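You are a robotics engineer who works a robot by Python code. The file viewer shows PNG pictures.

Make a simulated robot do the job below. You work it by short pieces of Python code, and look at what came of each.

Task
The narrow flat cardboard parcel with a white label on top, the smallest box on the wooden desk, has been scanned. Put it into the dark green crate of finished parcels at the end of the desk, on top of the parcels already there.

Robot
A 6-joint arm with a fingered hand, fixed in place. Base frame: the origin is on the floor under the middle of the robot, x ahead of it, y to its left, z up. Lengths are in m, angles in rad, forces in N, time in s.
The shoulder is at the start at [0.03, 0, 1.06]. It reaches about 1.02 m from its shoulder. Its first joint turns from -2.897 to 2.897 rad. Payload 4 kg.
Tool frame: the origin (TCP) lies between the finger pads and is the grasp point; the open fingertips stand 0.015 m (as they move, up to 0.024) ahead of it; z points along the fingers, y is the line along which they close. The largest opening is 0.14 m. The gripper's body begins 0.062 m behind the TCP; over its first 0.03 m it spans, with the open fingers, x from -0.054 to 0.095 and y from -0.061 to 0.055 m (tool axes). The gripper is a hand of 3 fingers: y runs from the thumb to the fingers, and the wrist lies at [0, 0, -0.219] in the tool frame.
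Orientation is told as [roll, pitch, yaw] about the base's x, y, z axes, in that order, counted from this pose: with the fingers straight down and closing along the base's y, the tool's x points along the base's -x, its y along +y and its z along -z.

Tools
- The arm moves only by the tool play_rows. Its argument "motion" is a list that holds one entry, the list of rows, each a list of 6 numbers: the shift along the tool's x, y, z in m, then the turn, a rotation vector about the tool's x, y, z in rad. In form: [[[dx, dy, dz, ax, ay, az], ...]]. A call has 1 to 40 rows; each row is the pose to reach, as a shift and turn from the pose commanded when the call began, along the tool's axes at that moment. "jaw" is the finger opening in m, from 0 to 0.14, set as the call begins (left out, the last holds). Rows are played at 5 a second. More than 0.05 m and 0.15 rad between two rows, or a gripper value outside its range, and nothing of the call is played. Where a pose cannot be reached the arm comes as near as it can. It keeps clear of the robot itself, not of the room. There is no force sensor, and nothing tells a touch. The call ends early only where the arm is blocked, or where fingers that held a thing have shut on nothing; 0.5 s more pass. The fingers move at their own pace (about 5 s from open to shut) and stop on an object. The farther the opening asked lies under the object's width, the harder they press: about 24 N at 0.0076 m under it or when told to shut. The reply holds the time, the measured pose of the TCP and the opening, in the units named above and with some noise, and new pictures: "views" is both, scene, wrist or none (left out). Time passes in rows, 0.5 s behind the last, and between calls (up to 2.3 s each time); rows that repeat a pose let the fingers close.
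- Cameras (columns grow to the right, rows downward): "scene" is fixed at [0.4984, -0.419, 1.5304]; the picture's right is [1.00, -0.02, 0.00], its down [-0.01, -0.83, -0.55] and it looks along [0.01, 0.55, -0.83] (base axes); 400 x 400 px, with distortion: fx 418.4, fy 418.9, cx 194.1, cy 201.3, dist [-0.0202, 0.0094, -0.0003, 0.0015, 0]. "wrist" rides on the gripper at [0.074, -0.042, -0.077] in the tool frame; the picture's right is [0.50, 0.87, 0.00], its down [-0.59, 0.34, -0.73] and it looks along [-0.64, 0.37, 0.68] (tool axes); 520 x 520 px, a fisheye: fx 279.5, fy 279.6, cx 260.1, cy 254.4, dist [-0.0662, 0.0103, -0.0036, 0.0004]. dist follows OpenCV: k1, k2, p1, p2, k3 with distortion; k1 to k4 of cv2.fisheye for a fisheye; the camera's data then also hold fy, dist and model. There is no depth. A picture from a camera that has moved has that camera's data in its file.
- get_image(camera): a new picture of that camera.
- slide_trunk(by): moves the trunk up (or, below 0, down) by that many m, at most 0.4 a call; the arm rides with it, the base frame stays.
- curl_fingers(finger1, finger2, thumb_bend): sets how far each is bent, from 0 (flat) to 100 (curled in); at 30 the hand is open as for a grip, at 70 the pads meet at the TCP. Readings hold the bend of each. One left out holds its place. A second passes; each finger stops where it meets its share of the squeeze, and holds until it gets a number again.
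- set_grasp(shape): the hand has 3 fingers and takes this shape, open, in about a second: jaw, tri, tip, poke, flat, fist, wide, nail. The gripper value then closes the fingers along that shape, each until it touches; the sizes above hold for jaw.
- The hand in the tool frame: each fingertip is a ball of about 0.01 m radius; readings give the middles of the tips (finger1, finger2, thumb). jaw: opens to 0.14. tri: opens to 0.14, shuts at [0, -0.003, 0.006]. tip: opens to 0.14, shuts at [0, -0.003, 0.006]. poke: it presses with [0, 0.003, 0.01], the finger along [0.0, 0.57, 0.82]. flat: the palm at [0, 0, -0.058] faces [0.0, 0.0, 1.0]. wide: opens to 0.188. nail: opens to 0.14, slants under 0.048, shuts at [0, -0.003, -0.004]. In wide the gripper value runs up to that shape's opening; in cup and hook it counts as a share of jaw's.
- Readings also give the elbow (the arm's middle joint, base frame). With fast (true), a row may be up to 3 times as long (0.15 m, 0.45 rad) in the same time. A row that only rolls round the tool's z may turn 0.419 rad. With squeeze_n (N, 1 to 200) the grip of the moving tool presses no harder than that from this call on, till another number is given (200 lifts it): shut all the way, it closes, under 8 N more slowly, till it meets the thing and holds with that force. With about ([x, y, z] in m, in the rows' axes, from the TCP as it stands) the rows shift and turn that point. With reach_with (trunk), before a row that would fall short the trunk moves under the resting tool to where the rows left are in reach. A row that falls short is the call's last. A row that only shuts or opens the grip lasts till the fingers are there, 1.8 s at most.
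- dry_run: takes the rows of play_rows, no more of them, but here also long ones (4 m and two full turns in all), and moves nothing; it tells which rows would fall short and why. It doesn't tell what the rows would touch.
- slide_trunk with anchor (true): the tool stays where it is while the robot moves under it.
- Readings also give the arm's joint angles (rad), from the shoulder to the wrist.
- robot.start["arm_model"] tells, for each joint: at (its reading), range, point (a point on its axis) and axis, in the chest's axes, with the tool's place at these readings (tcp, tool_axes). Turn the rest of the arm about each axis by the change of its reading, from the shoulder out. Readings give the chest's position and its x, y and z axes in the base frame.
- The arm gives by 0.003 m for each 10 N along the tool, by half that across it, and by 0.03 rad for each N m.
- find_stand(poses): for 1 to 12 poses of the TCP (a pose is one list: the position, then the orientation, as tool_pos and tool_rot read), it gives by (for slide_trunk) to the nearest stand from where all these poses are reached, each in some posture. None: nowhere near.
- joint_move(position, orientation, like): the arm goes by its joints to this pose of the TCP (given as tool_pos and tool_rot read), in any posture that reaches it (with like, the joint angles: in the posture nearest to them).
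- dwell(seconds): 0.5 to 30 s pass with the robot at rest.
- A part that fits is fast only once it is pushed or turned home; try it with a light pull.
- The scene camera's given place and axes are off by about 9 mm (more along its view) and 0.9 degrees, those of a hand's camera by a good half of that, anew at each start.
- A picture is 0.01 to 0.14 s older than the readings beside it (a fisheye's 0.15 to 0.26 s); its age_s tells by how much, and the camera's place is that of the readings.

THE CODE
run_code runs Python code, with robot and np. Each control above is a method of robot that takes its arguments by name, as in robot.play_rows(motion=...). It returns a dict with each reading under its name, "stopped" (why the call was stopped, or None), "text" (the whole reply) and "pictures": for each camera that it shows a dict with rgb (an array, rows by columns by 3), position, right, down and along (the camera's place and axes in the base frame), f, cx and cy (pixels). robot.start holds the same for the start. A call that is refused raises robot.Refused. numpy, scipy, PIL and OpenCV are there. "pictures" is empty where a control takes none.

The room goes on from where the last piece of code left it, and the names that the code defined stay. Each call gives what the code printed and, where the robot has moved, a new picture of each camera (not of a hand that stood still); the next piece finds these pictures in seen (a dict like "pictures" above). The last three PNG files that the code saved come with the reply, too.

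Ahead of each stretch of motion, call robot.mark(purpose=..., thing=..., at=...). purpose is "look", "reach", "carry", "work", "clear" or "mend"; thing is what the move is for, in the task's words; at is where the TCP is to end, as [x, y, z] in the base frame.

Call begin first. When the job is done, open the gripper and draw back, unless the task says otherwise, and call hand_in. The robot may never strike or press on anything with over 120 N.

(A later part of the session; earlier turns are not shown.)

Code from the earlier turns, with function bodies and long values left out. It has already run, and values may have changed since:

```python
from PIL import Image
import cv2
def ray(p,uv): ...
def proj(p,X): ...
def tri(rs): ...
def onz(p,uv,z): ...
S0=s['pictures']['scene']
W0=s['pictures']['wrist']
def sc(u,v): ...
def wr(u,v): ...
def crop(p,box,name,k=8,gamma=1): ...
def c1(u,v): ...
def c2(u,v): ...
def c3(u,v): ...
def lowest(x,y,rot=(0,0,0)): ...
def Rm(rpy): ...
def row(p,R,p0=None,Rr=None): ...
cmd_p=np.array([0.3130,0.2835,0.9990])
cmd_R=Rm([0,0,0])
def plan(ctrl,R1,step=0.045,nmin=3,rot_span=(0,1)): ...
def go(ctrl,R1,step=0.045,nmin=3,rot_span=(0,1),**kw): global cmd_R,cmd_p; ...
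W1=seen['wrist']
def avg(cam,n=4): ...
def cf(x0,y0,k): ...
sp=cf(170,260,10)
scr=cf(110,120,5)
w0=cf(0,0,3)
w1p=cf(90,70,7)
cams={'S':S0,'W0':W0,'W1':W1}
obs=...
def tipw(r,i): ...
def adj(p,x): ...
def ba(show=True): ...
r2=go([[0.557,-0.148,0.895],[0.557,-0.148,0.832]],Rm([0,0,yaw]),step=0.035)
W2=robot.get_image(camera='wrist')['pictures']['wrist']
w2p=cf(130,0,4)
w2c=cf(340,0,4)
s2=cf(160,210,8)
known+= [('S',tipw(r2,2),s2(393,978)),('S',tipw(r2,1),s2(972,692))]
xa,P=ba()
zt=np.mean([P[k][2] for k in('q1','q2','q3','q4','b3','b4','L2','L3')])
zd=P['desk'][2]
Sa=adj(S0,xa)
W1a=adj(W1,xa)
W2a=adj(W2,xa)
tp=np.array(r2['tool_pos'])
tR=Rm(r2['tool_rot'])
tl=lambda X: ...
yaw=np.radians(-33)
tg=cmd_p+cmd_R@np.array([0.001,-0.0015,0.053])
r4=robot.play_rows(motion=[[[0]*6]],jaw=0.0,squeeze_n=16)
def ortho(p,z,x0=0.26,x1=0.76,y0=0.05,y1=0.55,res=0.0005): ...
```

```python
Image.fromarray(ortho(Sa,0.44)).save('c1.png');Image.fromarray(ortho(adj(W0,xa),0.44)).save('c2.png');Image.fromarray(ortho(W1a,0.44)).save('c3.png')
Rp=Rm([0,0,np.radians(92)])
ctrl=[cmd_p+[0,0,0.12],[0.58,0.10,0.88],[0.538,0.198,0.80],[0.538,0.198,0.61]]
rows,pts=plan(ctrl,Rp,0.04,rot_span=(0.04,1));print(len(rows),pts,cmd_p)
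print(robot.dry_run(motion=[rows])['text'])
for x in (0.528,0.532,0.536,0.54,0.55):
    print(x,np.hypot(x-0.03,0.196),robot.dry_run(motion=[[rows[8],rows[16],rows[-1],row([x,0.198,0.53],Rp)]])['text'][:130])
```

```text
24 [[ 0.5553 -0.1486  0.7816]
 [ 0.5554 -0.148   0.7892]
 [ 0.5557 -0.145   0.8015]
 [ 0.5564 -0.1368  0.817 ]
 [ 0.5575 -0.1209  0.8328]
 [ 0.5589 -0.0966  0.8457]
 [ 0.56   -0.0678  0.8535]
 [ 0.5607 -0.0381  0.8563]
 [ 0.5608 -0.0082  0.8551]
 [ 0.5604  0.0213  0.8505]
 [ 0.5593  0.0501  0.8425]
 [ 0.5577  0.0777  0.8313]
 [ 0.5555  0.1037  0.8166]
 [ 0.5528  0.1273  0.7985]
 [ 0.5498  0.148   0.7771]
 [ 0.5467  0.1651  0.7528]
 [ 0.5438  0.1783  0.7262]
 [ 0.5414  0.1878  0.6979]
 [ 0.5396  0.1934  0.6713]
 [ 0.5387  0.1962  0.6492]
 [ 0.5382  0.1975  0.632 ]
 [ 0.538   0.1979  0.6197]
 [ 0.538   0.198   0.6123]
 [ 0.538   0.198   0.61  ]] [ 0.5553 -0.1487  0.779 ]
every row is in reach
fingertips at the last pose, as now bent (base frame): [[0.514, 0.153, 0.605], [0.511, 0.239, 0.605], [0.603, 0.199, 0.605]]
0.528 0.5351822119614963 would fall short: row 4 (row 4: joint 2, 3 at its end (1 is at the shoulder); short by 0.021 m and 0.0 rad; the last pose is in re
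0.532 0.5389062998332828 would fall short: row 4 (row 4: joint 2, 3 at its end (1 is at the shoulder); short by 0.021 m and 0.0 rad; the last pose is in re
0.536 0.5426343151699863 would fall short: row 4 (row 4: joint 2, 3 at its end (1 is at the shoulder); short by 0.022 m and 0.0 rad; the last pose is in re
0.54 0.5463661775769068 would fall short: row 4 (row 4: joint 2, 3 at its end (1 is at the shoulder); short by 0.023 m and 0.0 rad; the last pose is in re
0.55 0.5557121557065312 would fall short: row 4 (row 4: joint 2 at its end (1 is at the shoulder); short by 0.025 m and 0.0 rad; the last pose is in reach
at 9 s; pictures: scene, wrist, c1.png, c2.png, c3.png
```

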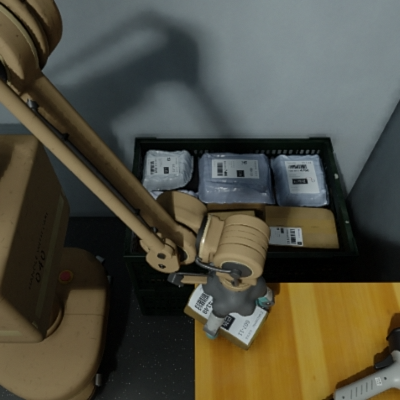

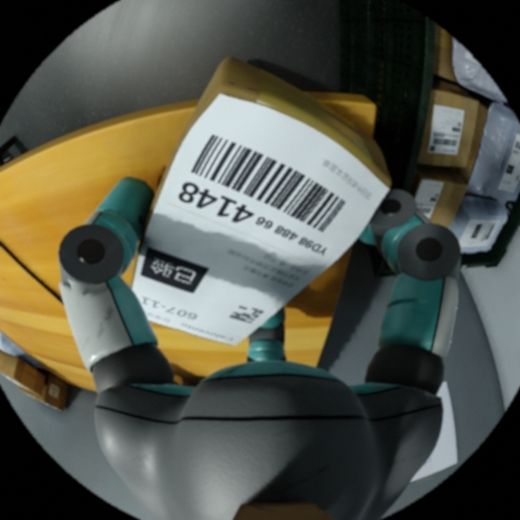

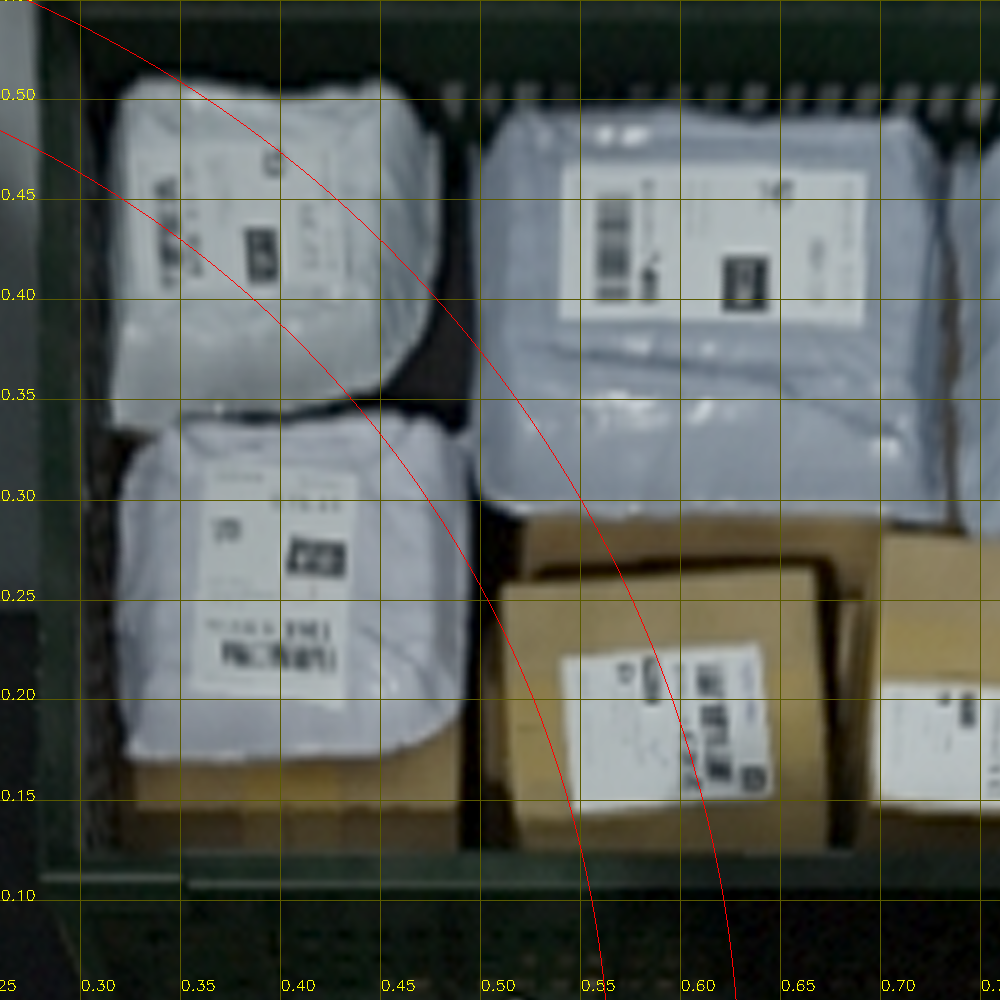

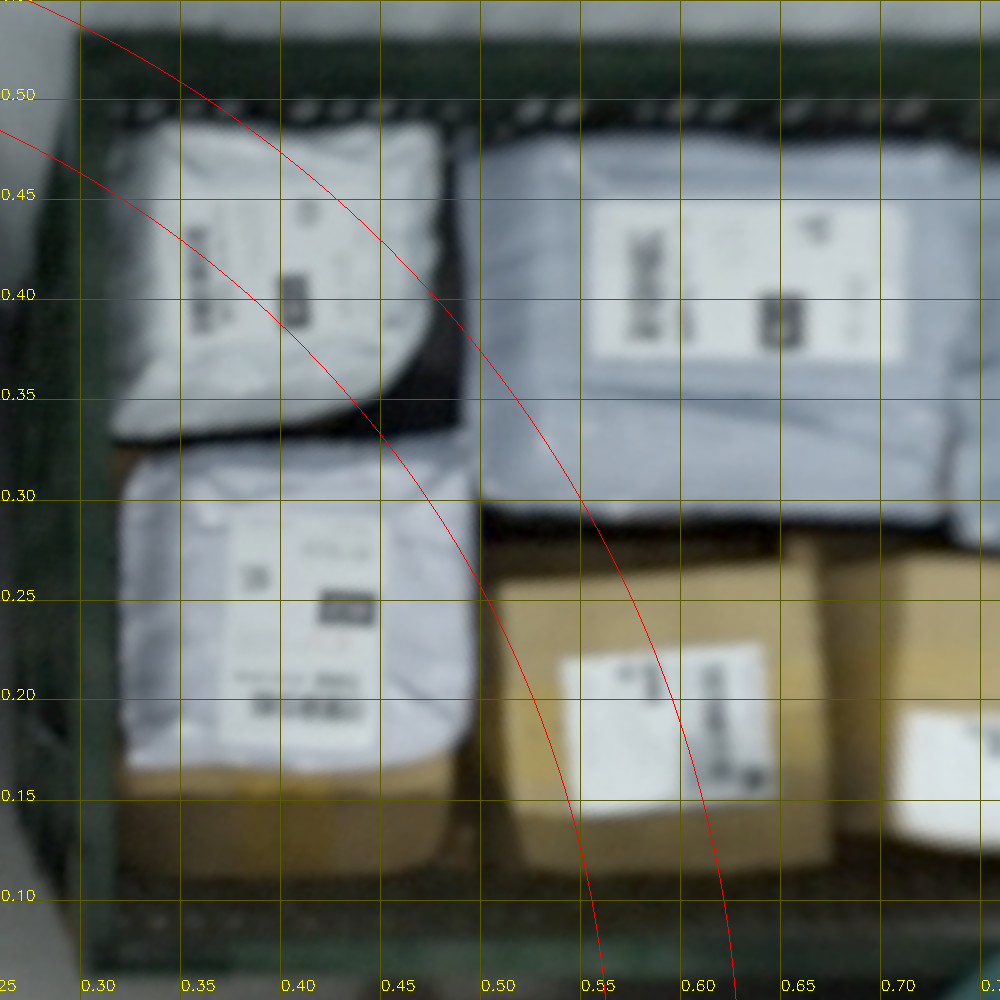

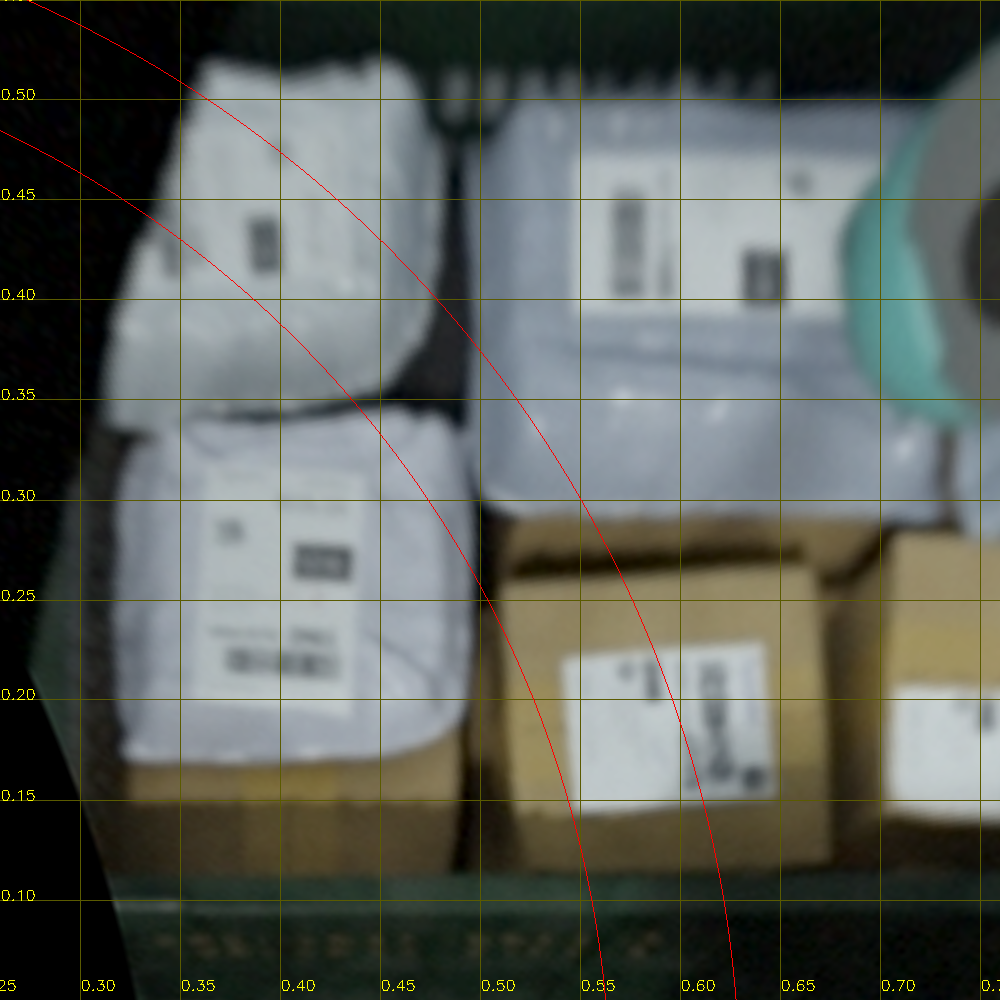

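```python
robot.mark(purpose='carry',thing='narrow flat cardboard parcel',at=[0.536,0.196,0.494])
ctrl=[cmd_p+[0,0,0.14],[0.58,0.08,0.88],[0.536,0.196,0.80],[0.536,0.196,0.615]]
r5=go(ctrl,Rp,0.04,rot_span=(0.04,1))
W5=robot.get_image(camera='wrist')['pictures']['wrist'];S5=robot.get_image(camera='scene')['pictures']['scene']
crop(W5,(0,0,520,420),'c1.png',2,0.6);crop(S5,(130,120,330,300),'c2.png',6,0.7)
```

```text
clock: 14.2
tool_pos: [0.5375, 0.1963, 0.6133]
tool_rot: [0.001, 0.0, 1.602]
width: 0.0928
shape: jaw
bend: [48.0, 48.0, 39.0]
fingertips: [[0.0428, 0.0251, 0.0059], [-0.0426, 0.024, 0.0049], [0.0005, -0.0652, 0.0046]]
joint angles: [-0.368, 1.302, 0.0, 2.866, 0.002, 1.573, -2.805]
elbow: [0.3564, 0.1243, 1.1549]
joints allow a turn about the tool's z of: [5.76, -0.175]
trunk travel left (down, up): [-0.059, 0.531]
chest position: [0.0003, 0.0021, 1.0586]
chest axes: [[1.0, 0.0, -0.0004], [0.0, 1.0, -0.0002], [0.0004, 0.0002, 1.0]] None
at 14 s; pictures: scene, wrist, c1.png, c2.png
```

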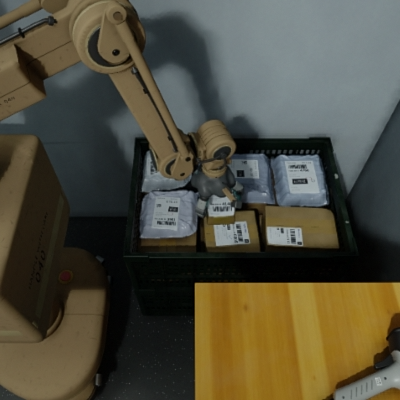

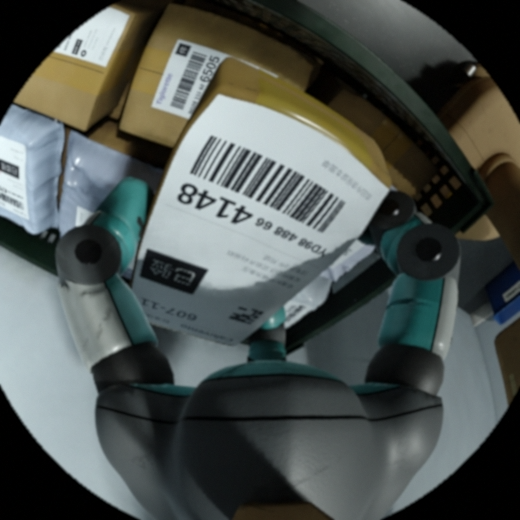

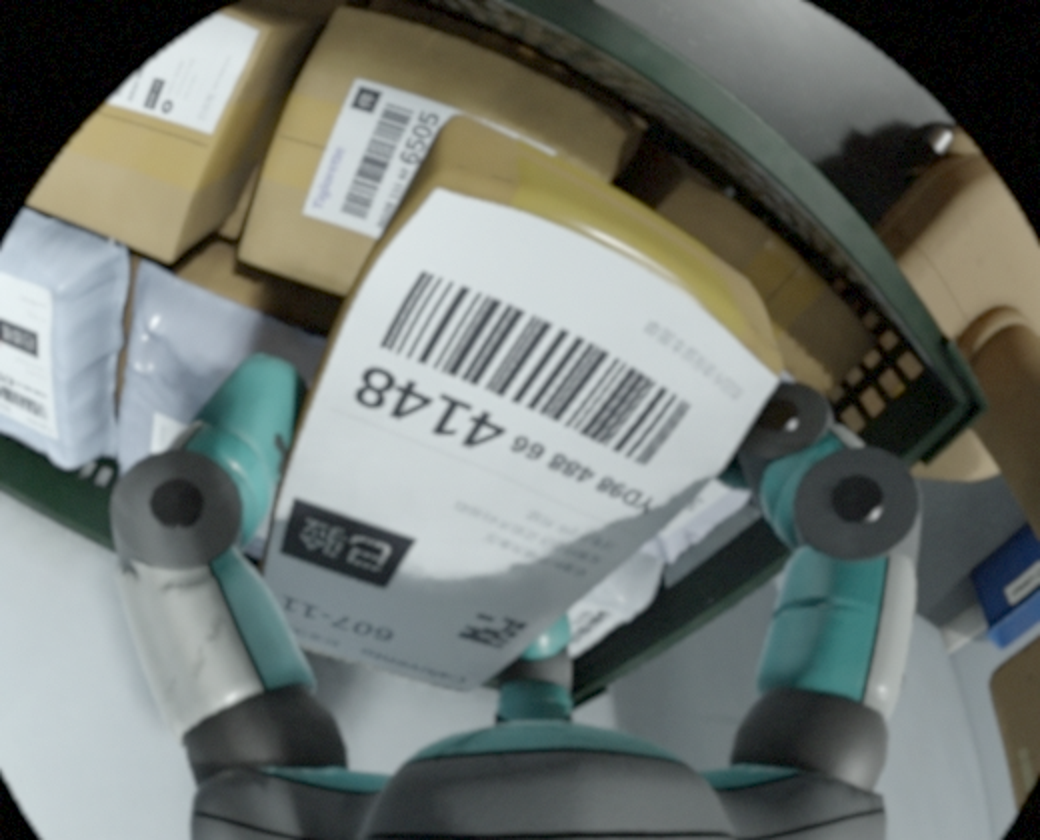

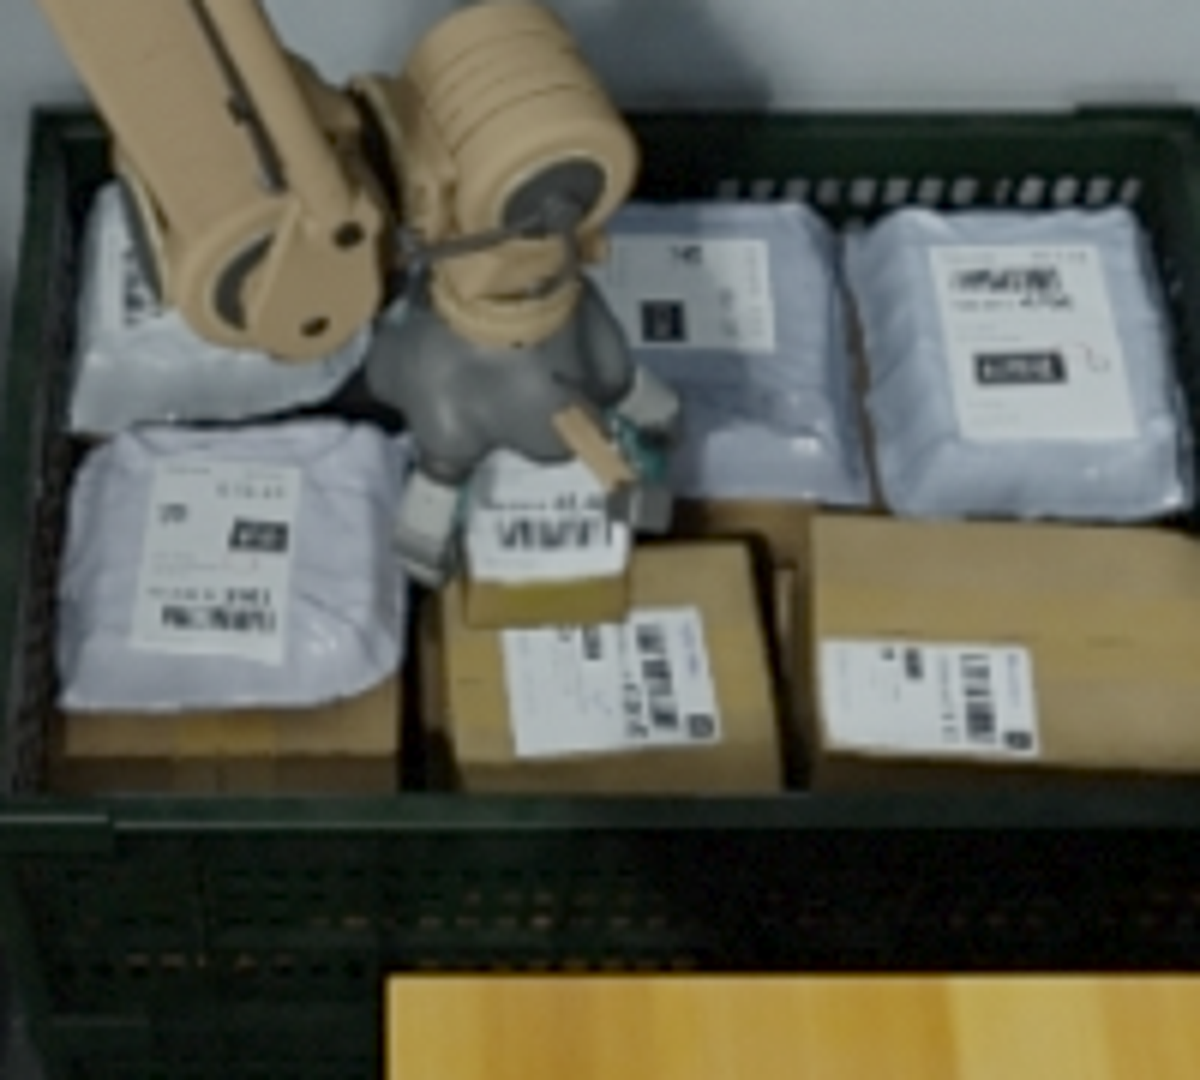

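```python
w5=cf(0,0,2);cams['W5']=W5
for k,uv in {'Esq':w5(366,99),'El3':w5(356,78),'El2':w5(302,213)}.items(): obs[k]['W5']=uv
obs['Efr']={'S':scr(722,452),'W0':w0(590,540),'W5':w5(238,258)}
obs['crNL']['W5']=w5(988,405)
xa,P=ba(False)
for k in ('Esq','El1','El2','El3','El4','Efr','crNL','desk','q1','Bsq','Csq'):print(k,P[k])
r6=robot.slide_trunk(by=-0.059);print(r6['text'])
W6=robot.get_image(camera='wrist')['pictures']['wrist'];S6=robot.get_image(camera='scene')['pictures']['scene']
crop(W6,(60,0,360,200),'c1.png',4,0.6);crop(S6,(160,160,290,280),'c2.png',8,0.7)
```

```text
[-0.0069  0.0031  0.003  -0.0015 -0.0107 -0.0105 -0.0003  0.0008 -0.012
  0.0083 -0.0125 -0.0036] 0.6275748504450213
Esq [0.6421 0.1591 0.4405]
El1 [0.5445 0.2184 0.4417]
El2 [0.6462 0.2275 0.4381]
El3 [0.6521 0.1506 0.4409]
El4 [0.5517 0.1421 0.4396]
Efr [0.6755 0.2719 0.4276]
crNL [0.2977 0.0768 0.5037]
desk [ 0.491  -0.0985  0.7459]
q1 [ 0.5456 -0.1716  0.7938]
Bsq [0.4259 0.2458 0.4786]
Csq [0.6342 0.3805 0.4751]
clock: 15.6
tool_pos: [0.5366, 0.1948, 0.556]
tool_rot: [0.002, 0.001, 1.602]
width: 0.0928
shape: jaw
bend: [48.0, 48.0, 39.0]
fingertips: [[0.0428, 0.0251, 0.0059], [-0.0426, 0.024, 0.0049], [0.0005, -0.0652, 0.0046]]
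joint angles: [-0.37, 1.307, 0.0, 2.868, 0.0, 1.573, -2.803]
elbow: [0.3572, 0.1279, 1.0984]
trunk travel left (down, up): [0.0, 0.59]
chest position: [0.0011, -0.0006, 1.0021]
chest axes: [[1.0, 0.0, -0.0005], [0.0, 1.0, -0.0002], [0.0005, 0.0002, 1.0]]
at 16 s; pictures: scene, wrist, c1.png, c2.png
```

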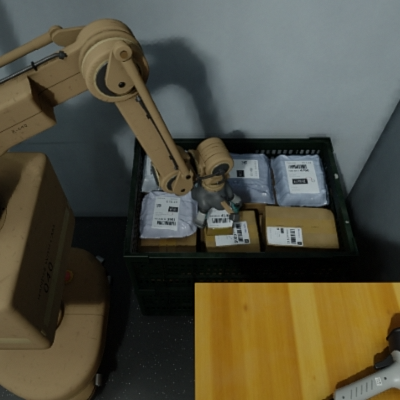

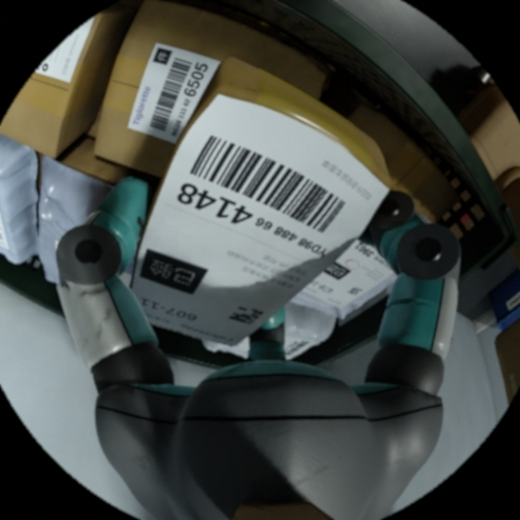

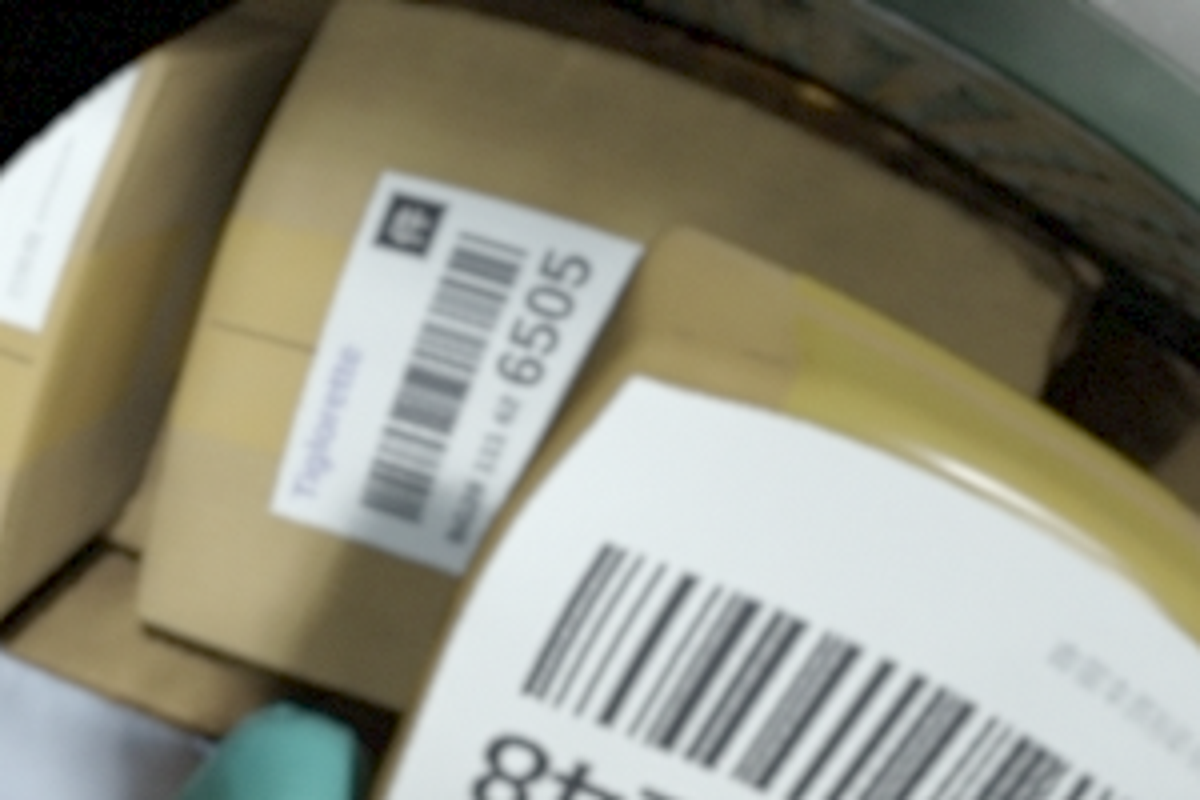

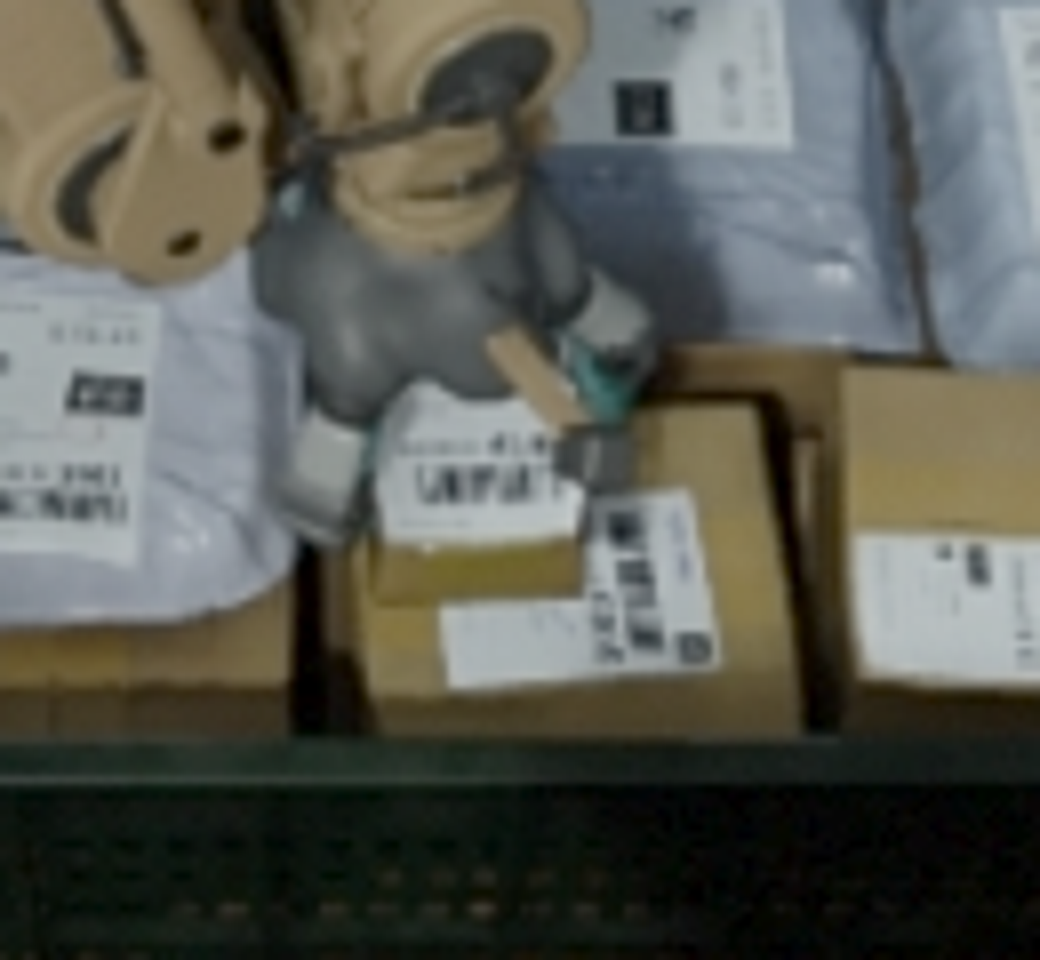

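```python
w6=cf(60,0,4);cams['W6']=W6
for k,uv in {'Esq':w6(410,226),'El3':w6(384,170),'El2':w6(270,512),'Efr':w6(137,620)}.items(): obs[k]['W6']=uv
xa,P=ba(False)
for k in ('Esq','El1','El2','El3','El4','Efr','crNL','desk','q1','Bsq','Csq'):print(k,P[k])
cmd_p=np.array(r6['tool_pos'])
for x,z in ((0.534,0.48),(0.538,0.48),(0.542,0.48),(0.538,0.495),(0.538,0.496),(0.538,0.497)):
    print(x,z,robot.dry_run(motion=[[row([x,0.193,z],Rp)]])['text'][:110])
W6a=adj(W6,xa)
print([onz(W6a,w6(*t),0.44) for t in [(1065,295),(700,80),(335,0)]],[onz(W6a,w6(*t),0.502) for t in [(900,25),(1190,205)]])
```

```text
[-0.0074  0.0038  0.0029 -0.0006 -0.0104 -0.0104 -0.0006  0.0007 -0.0127
  0.0076 -0.0123 -0.003 ] 0.6612222728043758
Esq [0.6419 0.1592 0.4409]
El1 [0.5444 0.2184 0.4423]
El2 [0.646  0.2275 0.4392]
El3 [0.6519 0.1505 0.4413]
El4 [0.5515 0.1421 0.4402]
Efr [0.6744 0.2713 0.4315]
crNL [0.2976 0.0766 0.504 ]
desk [ 0.4906 -0.0986  0.7463]
q1 [ 0.5452 -0.1718  0.7941]
Bsq [0.4258 0.2457 0.4792]
Csq [0.634  0.3804 0.4759]
0.534 0.48 would fall short: row 1 (row 1: joint 2, 3 at its end (1 is at the shoulder); short by 0.015 m and 0.0 rad; no
0.538 0.48 would fall short: row 1 (row 1: joint 2, 3 at its end (1 is at the shoulder); short by 0.016 m and 0.0 rad; no
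0.542 0.48 would fall short: row 1 (row 1: joint 2, 3 at its end (1 is at the shoulder); short by 0.016 m and 0.0 rad; no
0.538 0.495 every row is in reach
fingertips at the last pose, as now bent (base frame): [[0.513, 0.15, 0.489], [0.51, 0.2
0.538 0.496 every row is in reach
fingertips at the last pose, as now bent (base frame): [[0.513, 0.15, 0.49], [0.51, 0.23
0.538 0.497 every row is in reach
fingertips at the last pose, as now bent (base frame): [[0.513, 0.15, 0.491], [0.51, 0.2
[array([0.533 , 0.1148, 0.44  ]), array([0.6086, 0.1127, 0.44  ]), array([0.68  , 0.1197, 0.44  ])] [array([0.5862, 0.0944, 0.502 ]), array([0.5445, 0.0935, 0.502 ])]
at 16 s; pictures: scene, wrist
```

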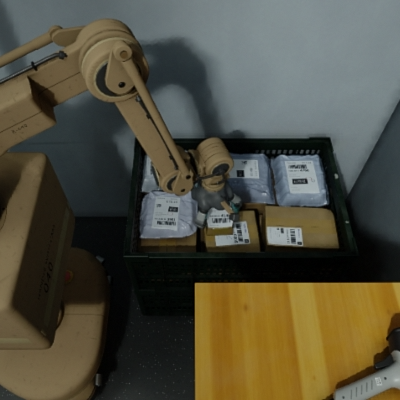

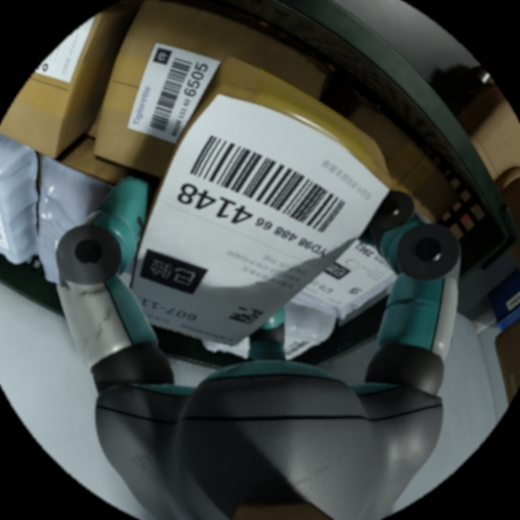

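```python
robot.mark(purpose='carry',thing='narrow flat cardboard parcel',at=[0.538,0.193,0.495])
r7=go([[0.538,0.193,0.495]],Rp,step=0.016)
if r7 is not None and not r7['stopped']:
    W7=robot.get_image(camera='wrist')['pictures']['wrist']
    r8=robot.play_rows(motion=[[[0]*6]],jaw=0.0,squeeze_n=1);print(r8['text'])
```

```text
clock: 17.3
tool_pos: [0.5365, 0.1957, 0.4956]
tool_rot: [0.002, 0.001, 1.602]
width: 0.0928
shape: jaw
bend: [48.0, 48.0, 39.0]
fingertips: [[0.0428, 0.0251, 0.0059], [-0.0426, 0.024, 0.0049], [0.0005, -0.0652, 0.0046]]
joint angles: [-0.367, 1.468, 0.0, 2.897, 0.002, 1.573, -2.806]
elbow: [0.3685, 0.1303, 1.0408]
out of reach, approached as far as the arm can: row 6 (row 6: joint 2, 3 at its end (1 is at the shoulder); short by 0.004 m and 0.0 rad)
joints allow a turn about the tool's z of: [5.76, -0.175]
trunk travel left (down, up): [0.0, 0.59]
chest position: [0.0011, -0.0006, 1.0021]
chest axes: [[1.0, 0.0, -0.0004], [0.0, 1.0, -0.0002], [0.0004, 0.0002, 1.0]] None
clock: 18.0
tool_pos: [0.5365, 0.1957, 0.4957]
tool_rot: [0.002, 0.001, 1.602]
width: 0.0957
shape: jaw
bend: [47.0, 47.0, 38.0]
fingertips: [[0.0435, 0.0252, 0.0044], [-0.0442, 0.0264, 0.0053], [0.0002, -0.0678, 0.0047]]
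joint angles: [-0.367, 1.468, 0.0, 2.897, 0.002, 1.573, -2.806]
elbow: [0.3685, 0.1303, 1.0408]
joints allow a turn about the tool's z of: [5.76, -0.175]
trunk travel left (down, up): [0.0, 0.59]
chest position: [0.0011, -0.0006, 1.0021]
chest axes: [[1.0, 0.0, -0.0004], [0.0, 1.0, -0.0002], [0.0004, 0.0002, 1.0]]
at 18 s; pictures: scene, wrist
```

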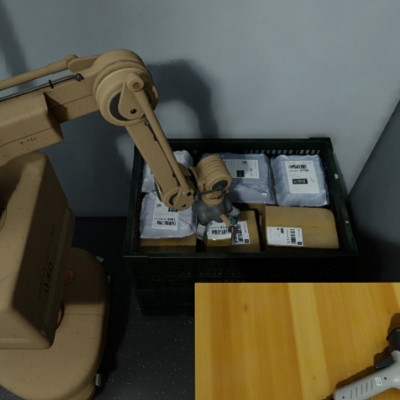

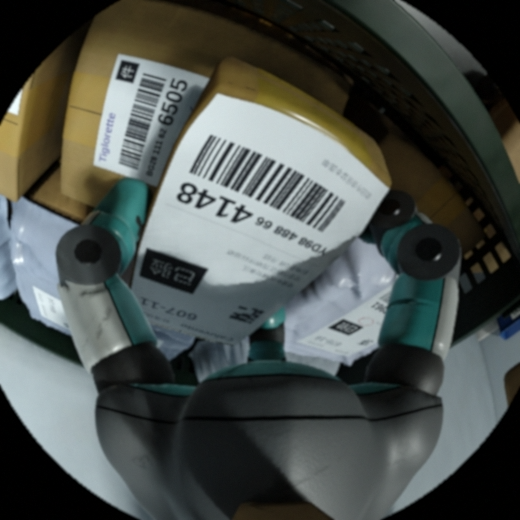

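```python
q=robot.get_image(camera='wrist');W8=q['pictures']['wrist'];print(q['text'])
crop(W8,(0,0,520,420),'c1.png',2,0.6)
```

```text
taken
at 18 s; pictures: c1.png
```

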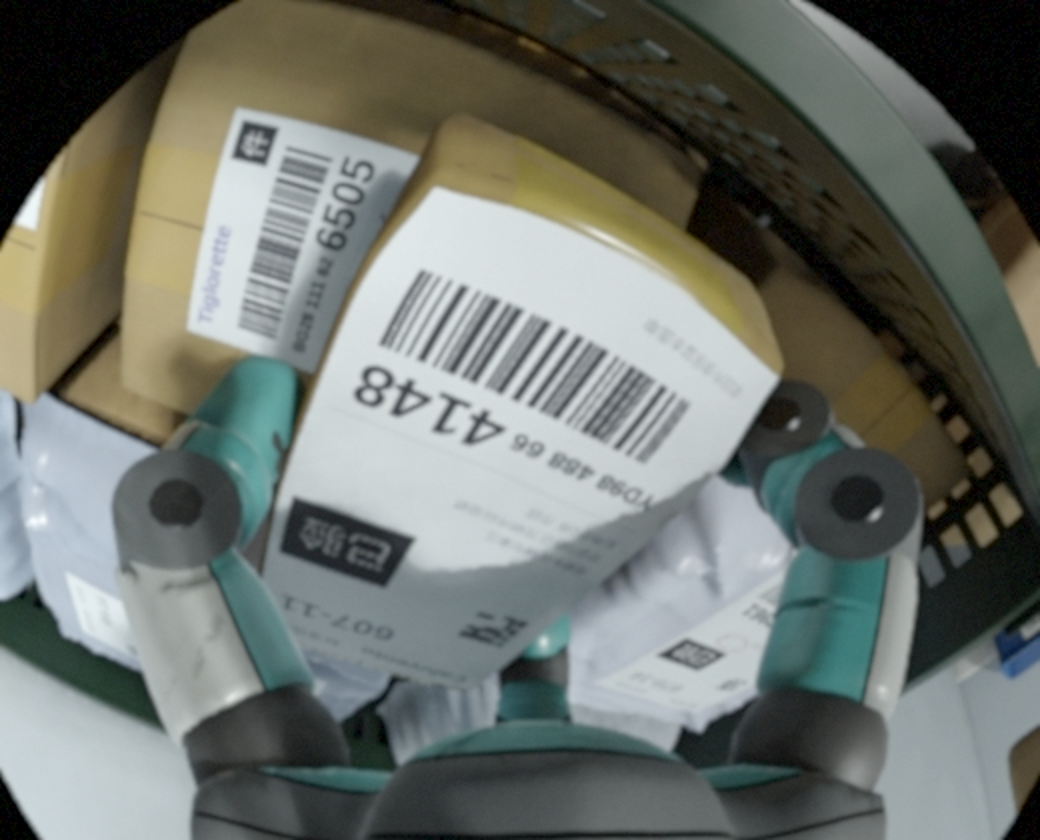

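```python
robot.mark(purpose='clear',thing='narrow flat cardboard parcel',at=[0.538,0.195,0.495])
r9=robot.play_rows(motion=[[[0]*6]],jaw=0.125);print(r9['text'])
```

```text
clock: 20.2
tool_pos: [0.5364, 0.1957, 0.4961]
tool_rot: [0.002, 0.001, 1.602]
width: 0.1247
shape: jaw
bend: [34.0, 34.0, 35.0]
fingertips: [[0.0635, 0.0359, 0.0063], [-0.0634, 0.0362, 0.0064], [0.0001, -0.0734, 0.0052]]
joint angles: [-0.367, 1.466, 0.0, 2.897, 0.0, 1.571, -2.806]
elbow: [0.3685, 0.1303, 1.0408]
joints allow a turn about the tool's z of: [5.76, -0.175]
trunk travel left (down, up): [0.0, 0.59]
chest position: [0.001, -0.0006, 1.0021]
chest axes: [[1.0, 0.0, -0.0003], [0.0, 1.0, -0.0002], [0.0003, 0.0002, 1.0]]
at 20 s; pictures: scene, wrist
```

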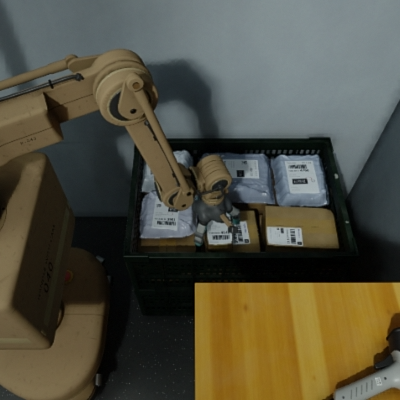

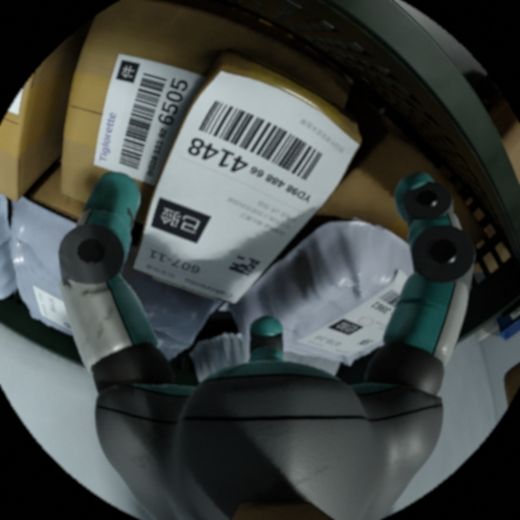

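```python
robot.mark(purpose='clear',thing='narrow flat cardboard parcel',at=[0.538,0.193,0.72])
r10=go([[0.538,0.193,0.72]],Rp,step=0.04,jaw=0.14)
S10=robot.get_image(camera='scene')['pictures']['scene'];W10=robot.get_image(camera='wrist')['pictures']['wrist']
crop(S10,(110,120,370,320),'c1.png',5,0.6);crop(W10,(60,0,460,300),'c2.png',3,0.7)
```

```text
clock: 22.2
tool_pos: [0.5362, 0.1952, 0.7233]
tool_rot: [0.0, 0.001, 1.602]
width: 0.1397
shape: jaw
bend: [28.0, 30.0, 30.0]
fingertips: [[0.0699, 0.0401, 0.0056], [-0.07, 0.0405, 0.0053], [0.0002, -0.0804, 0.0064]]
joint angles: [-0.368, 0.876, 0.0, 2.635, 0.0, 1.571, -2.806]
elbow: [0.2915, 0.1004, 1.2363]
joints allow a turn about the tool's z of: [5.76, -0.175]
trunk travel left (down, up): [0.0, 0.59]
chest position: [0.0009, -0.0007, 1.0021]
chest axes: [[1.0, 0.0, -0.0002], [0.0, 1.0, -0.0001], [0.0002, 0.0001, 1.0]] None
at 22 s; pictures: scene, wrist, c1.png, c2.png
```

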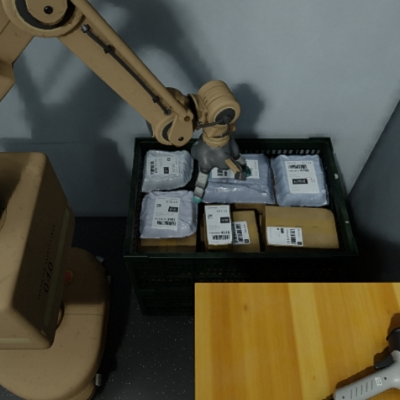

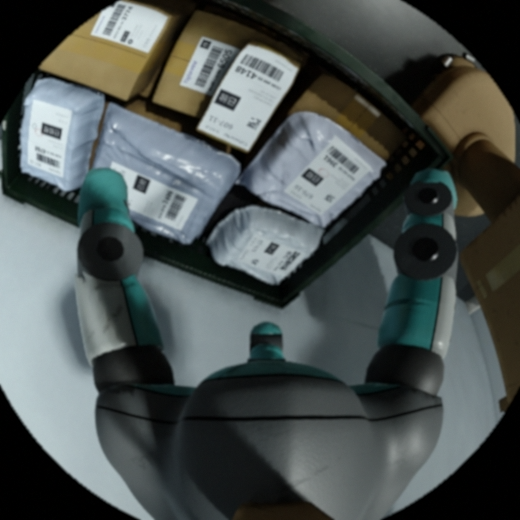

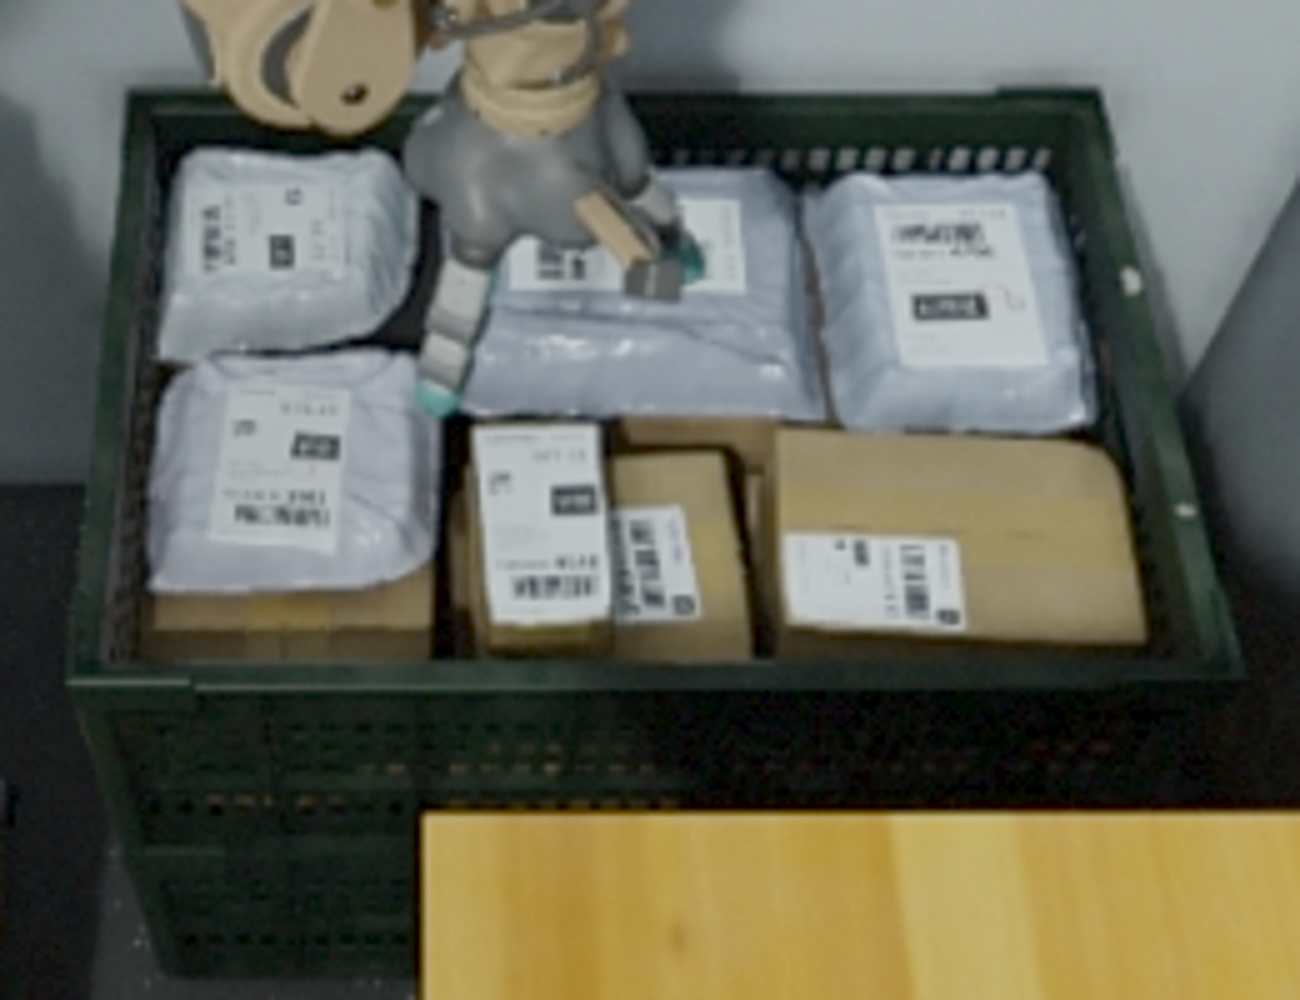

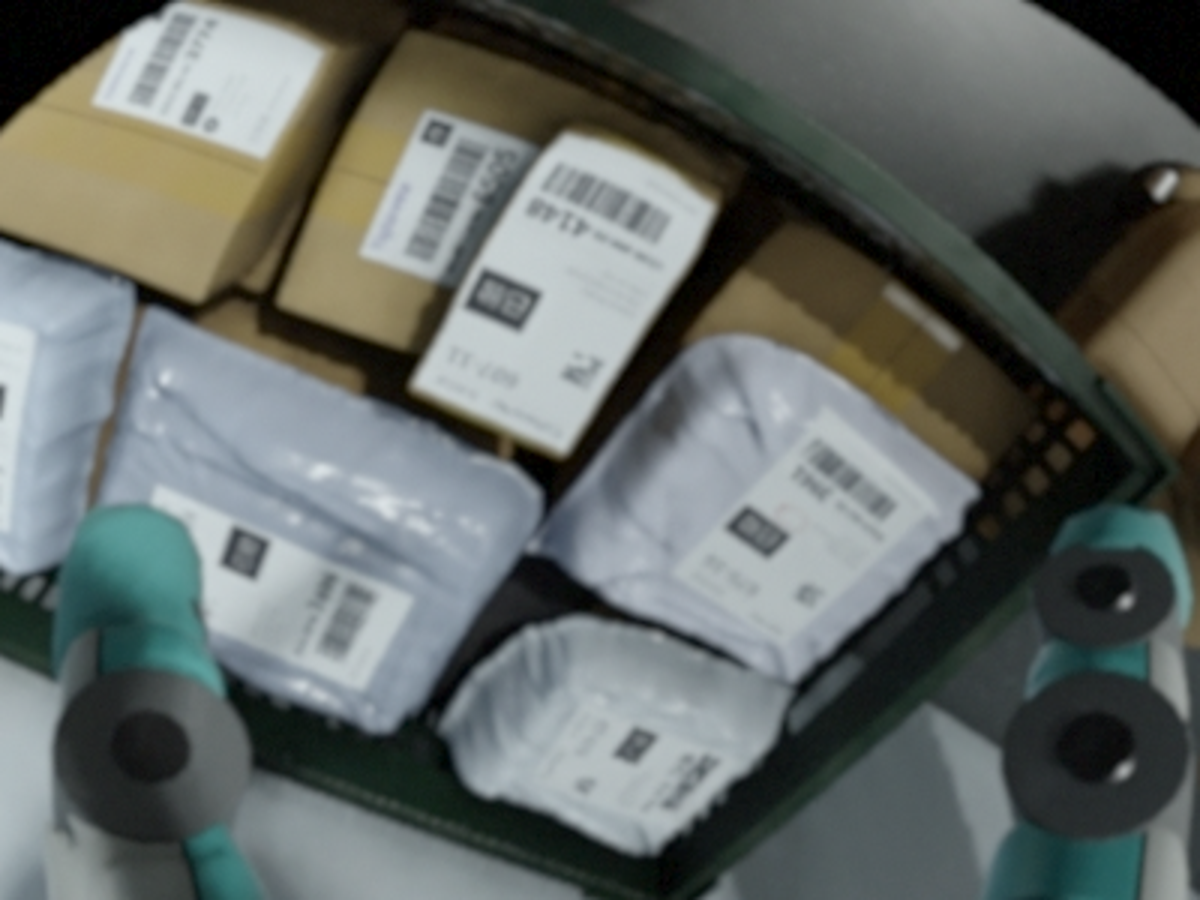

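Request:
hand_in()

```text
Handed in.
```

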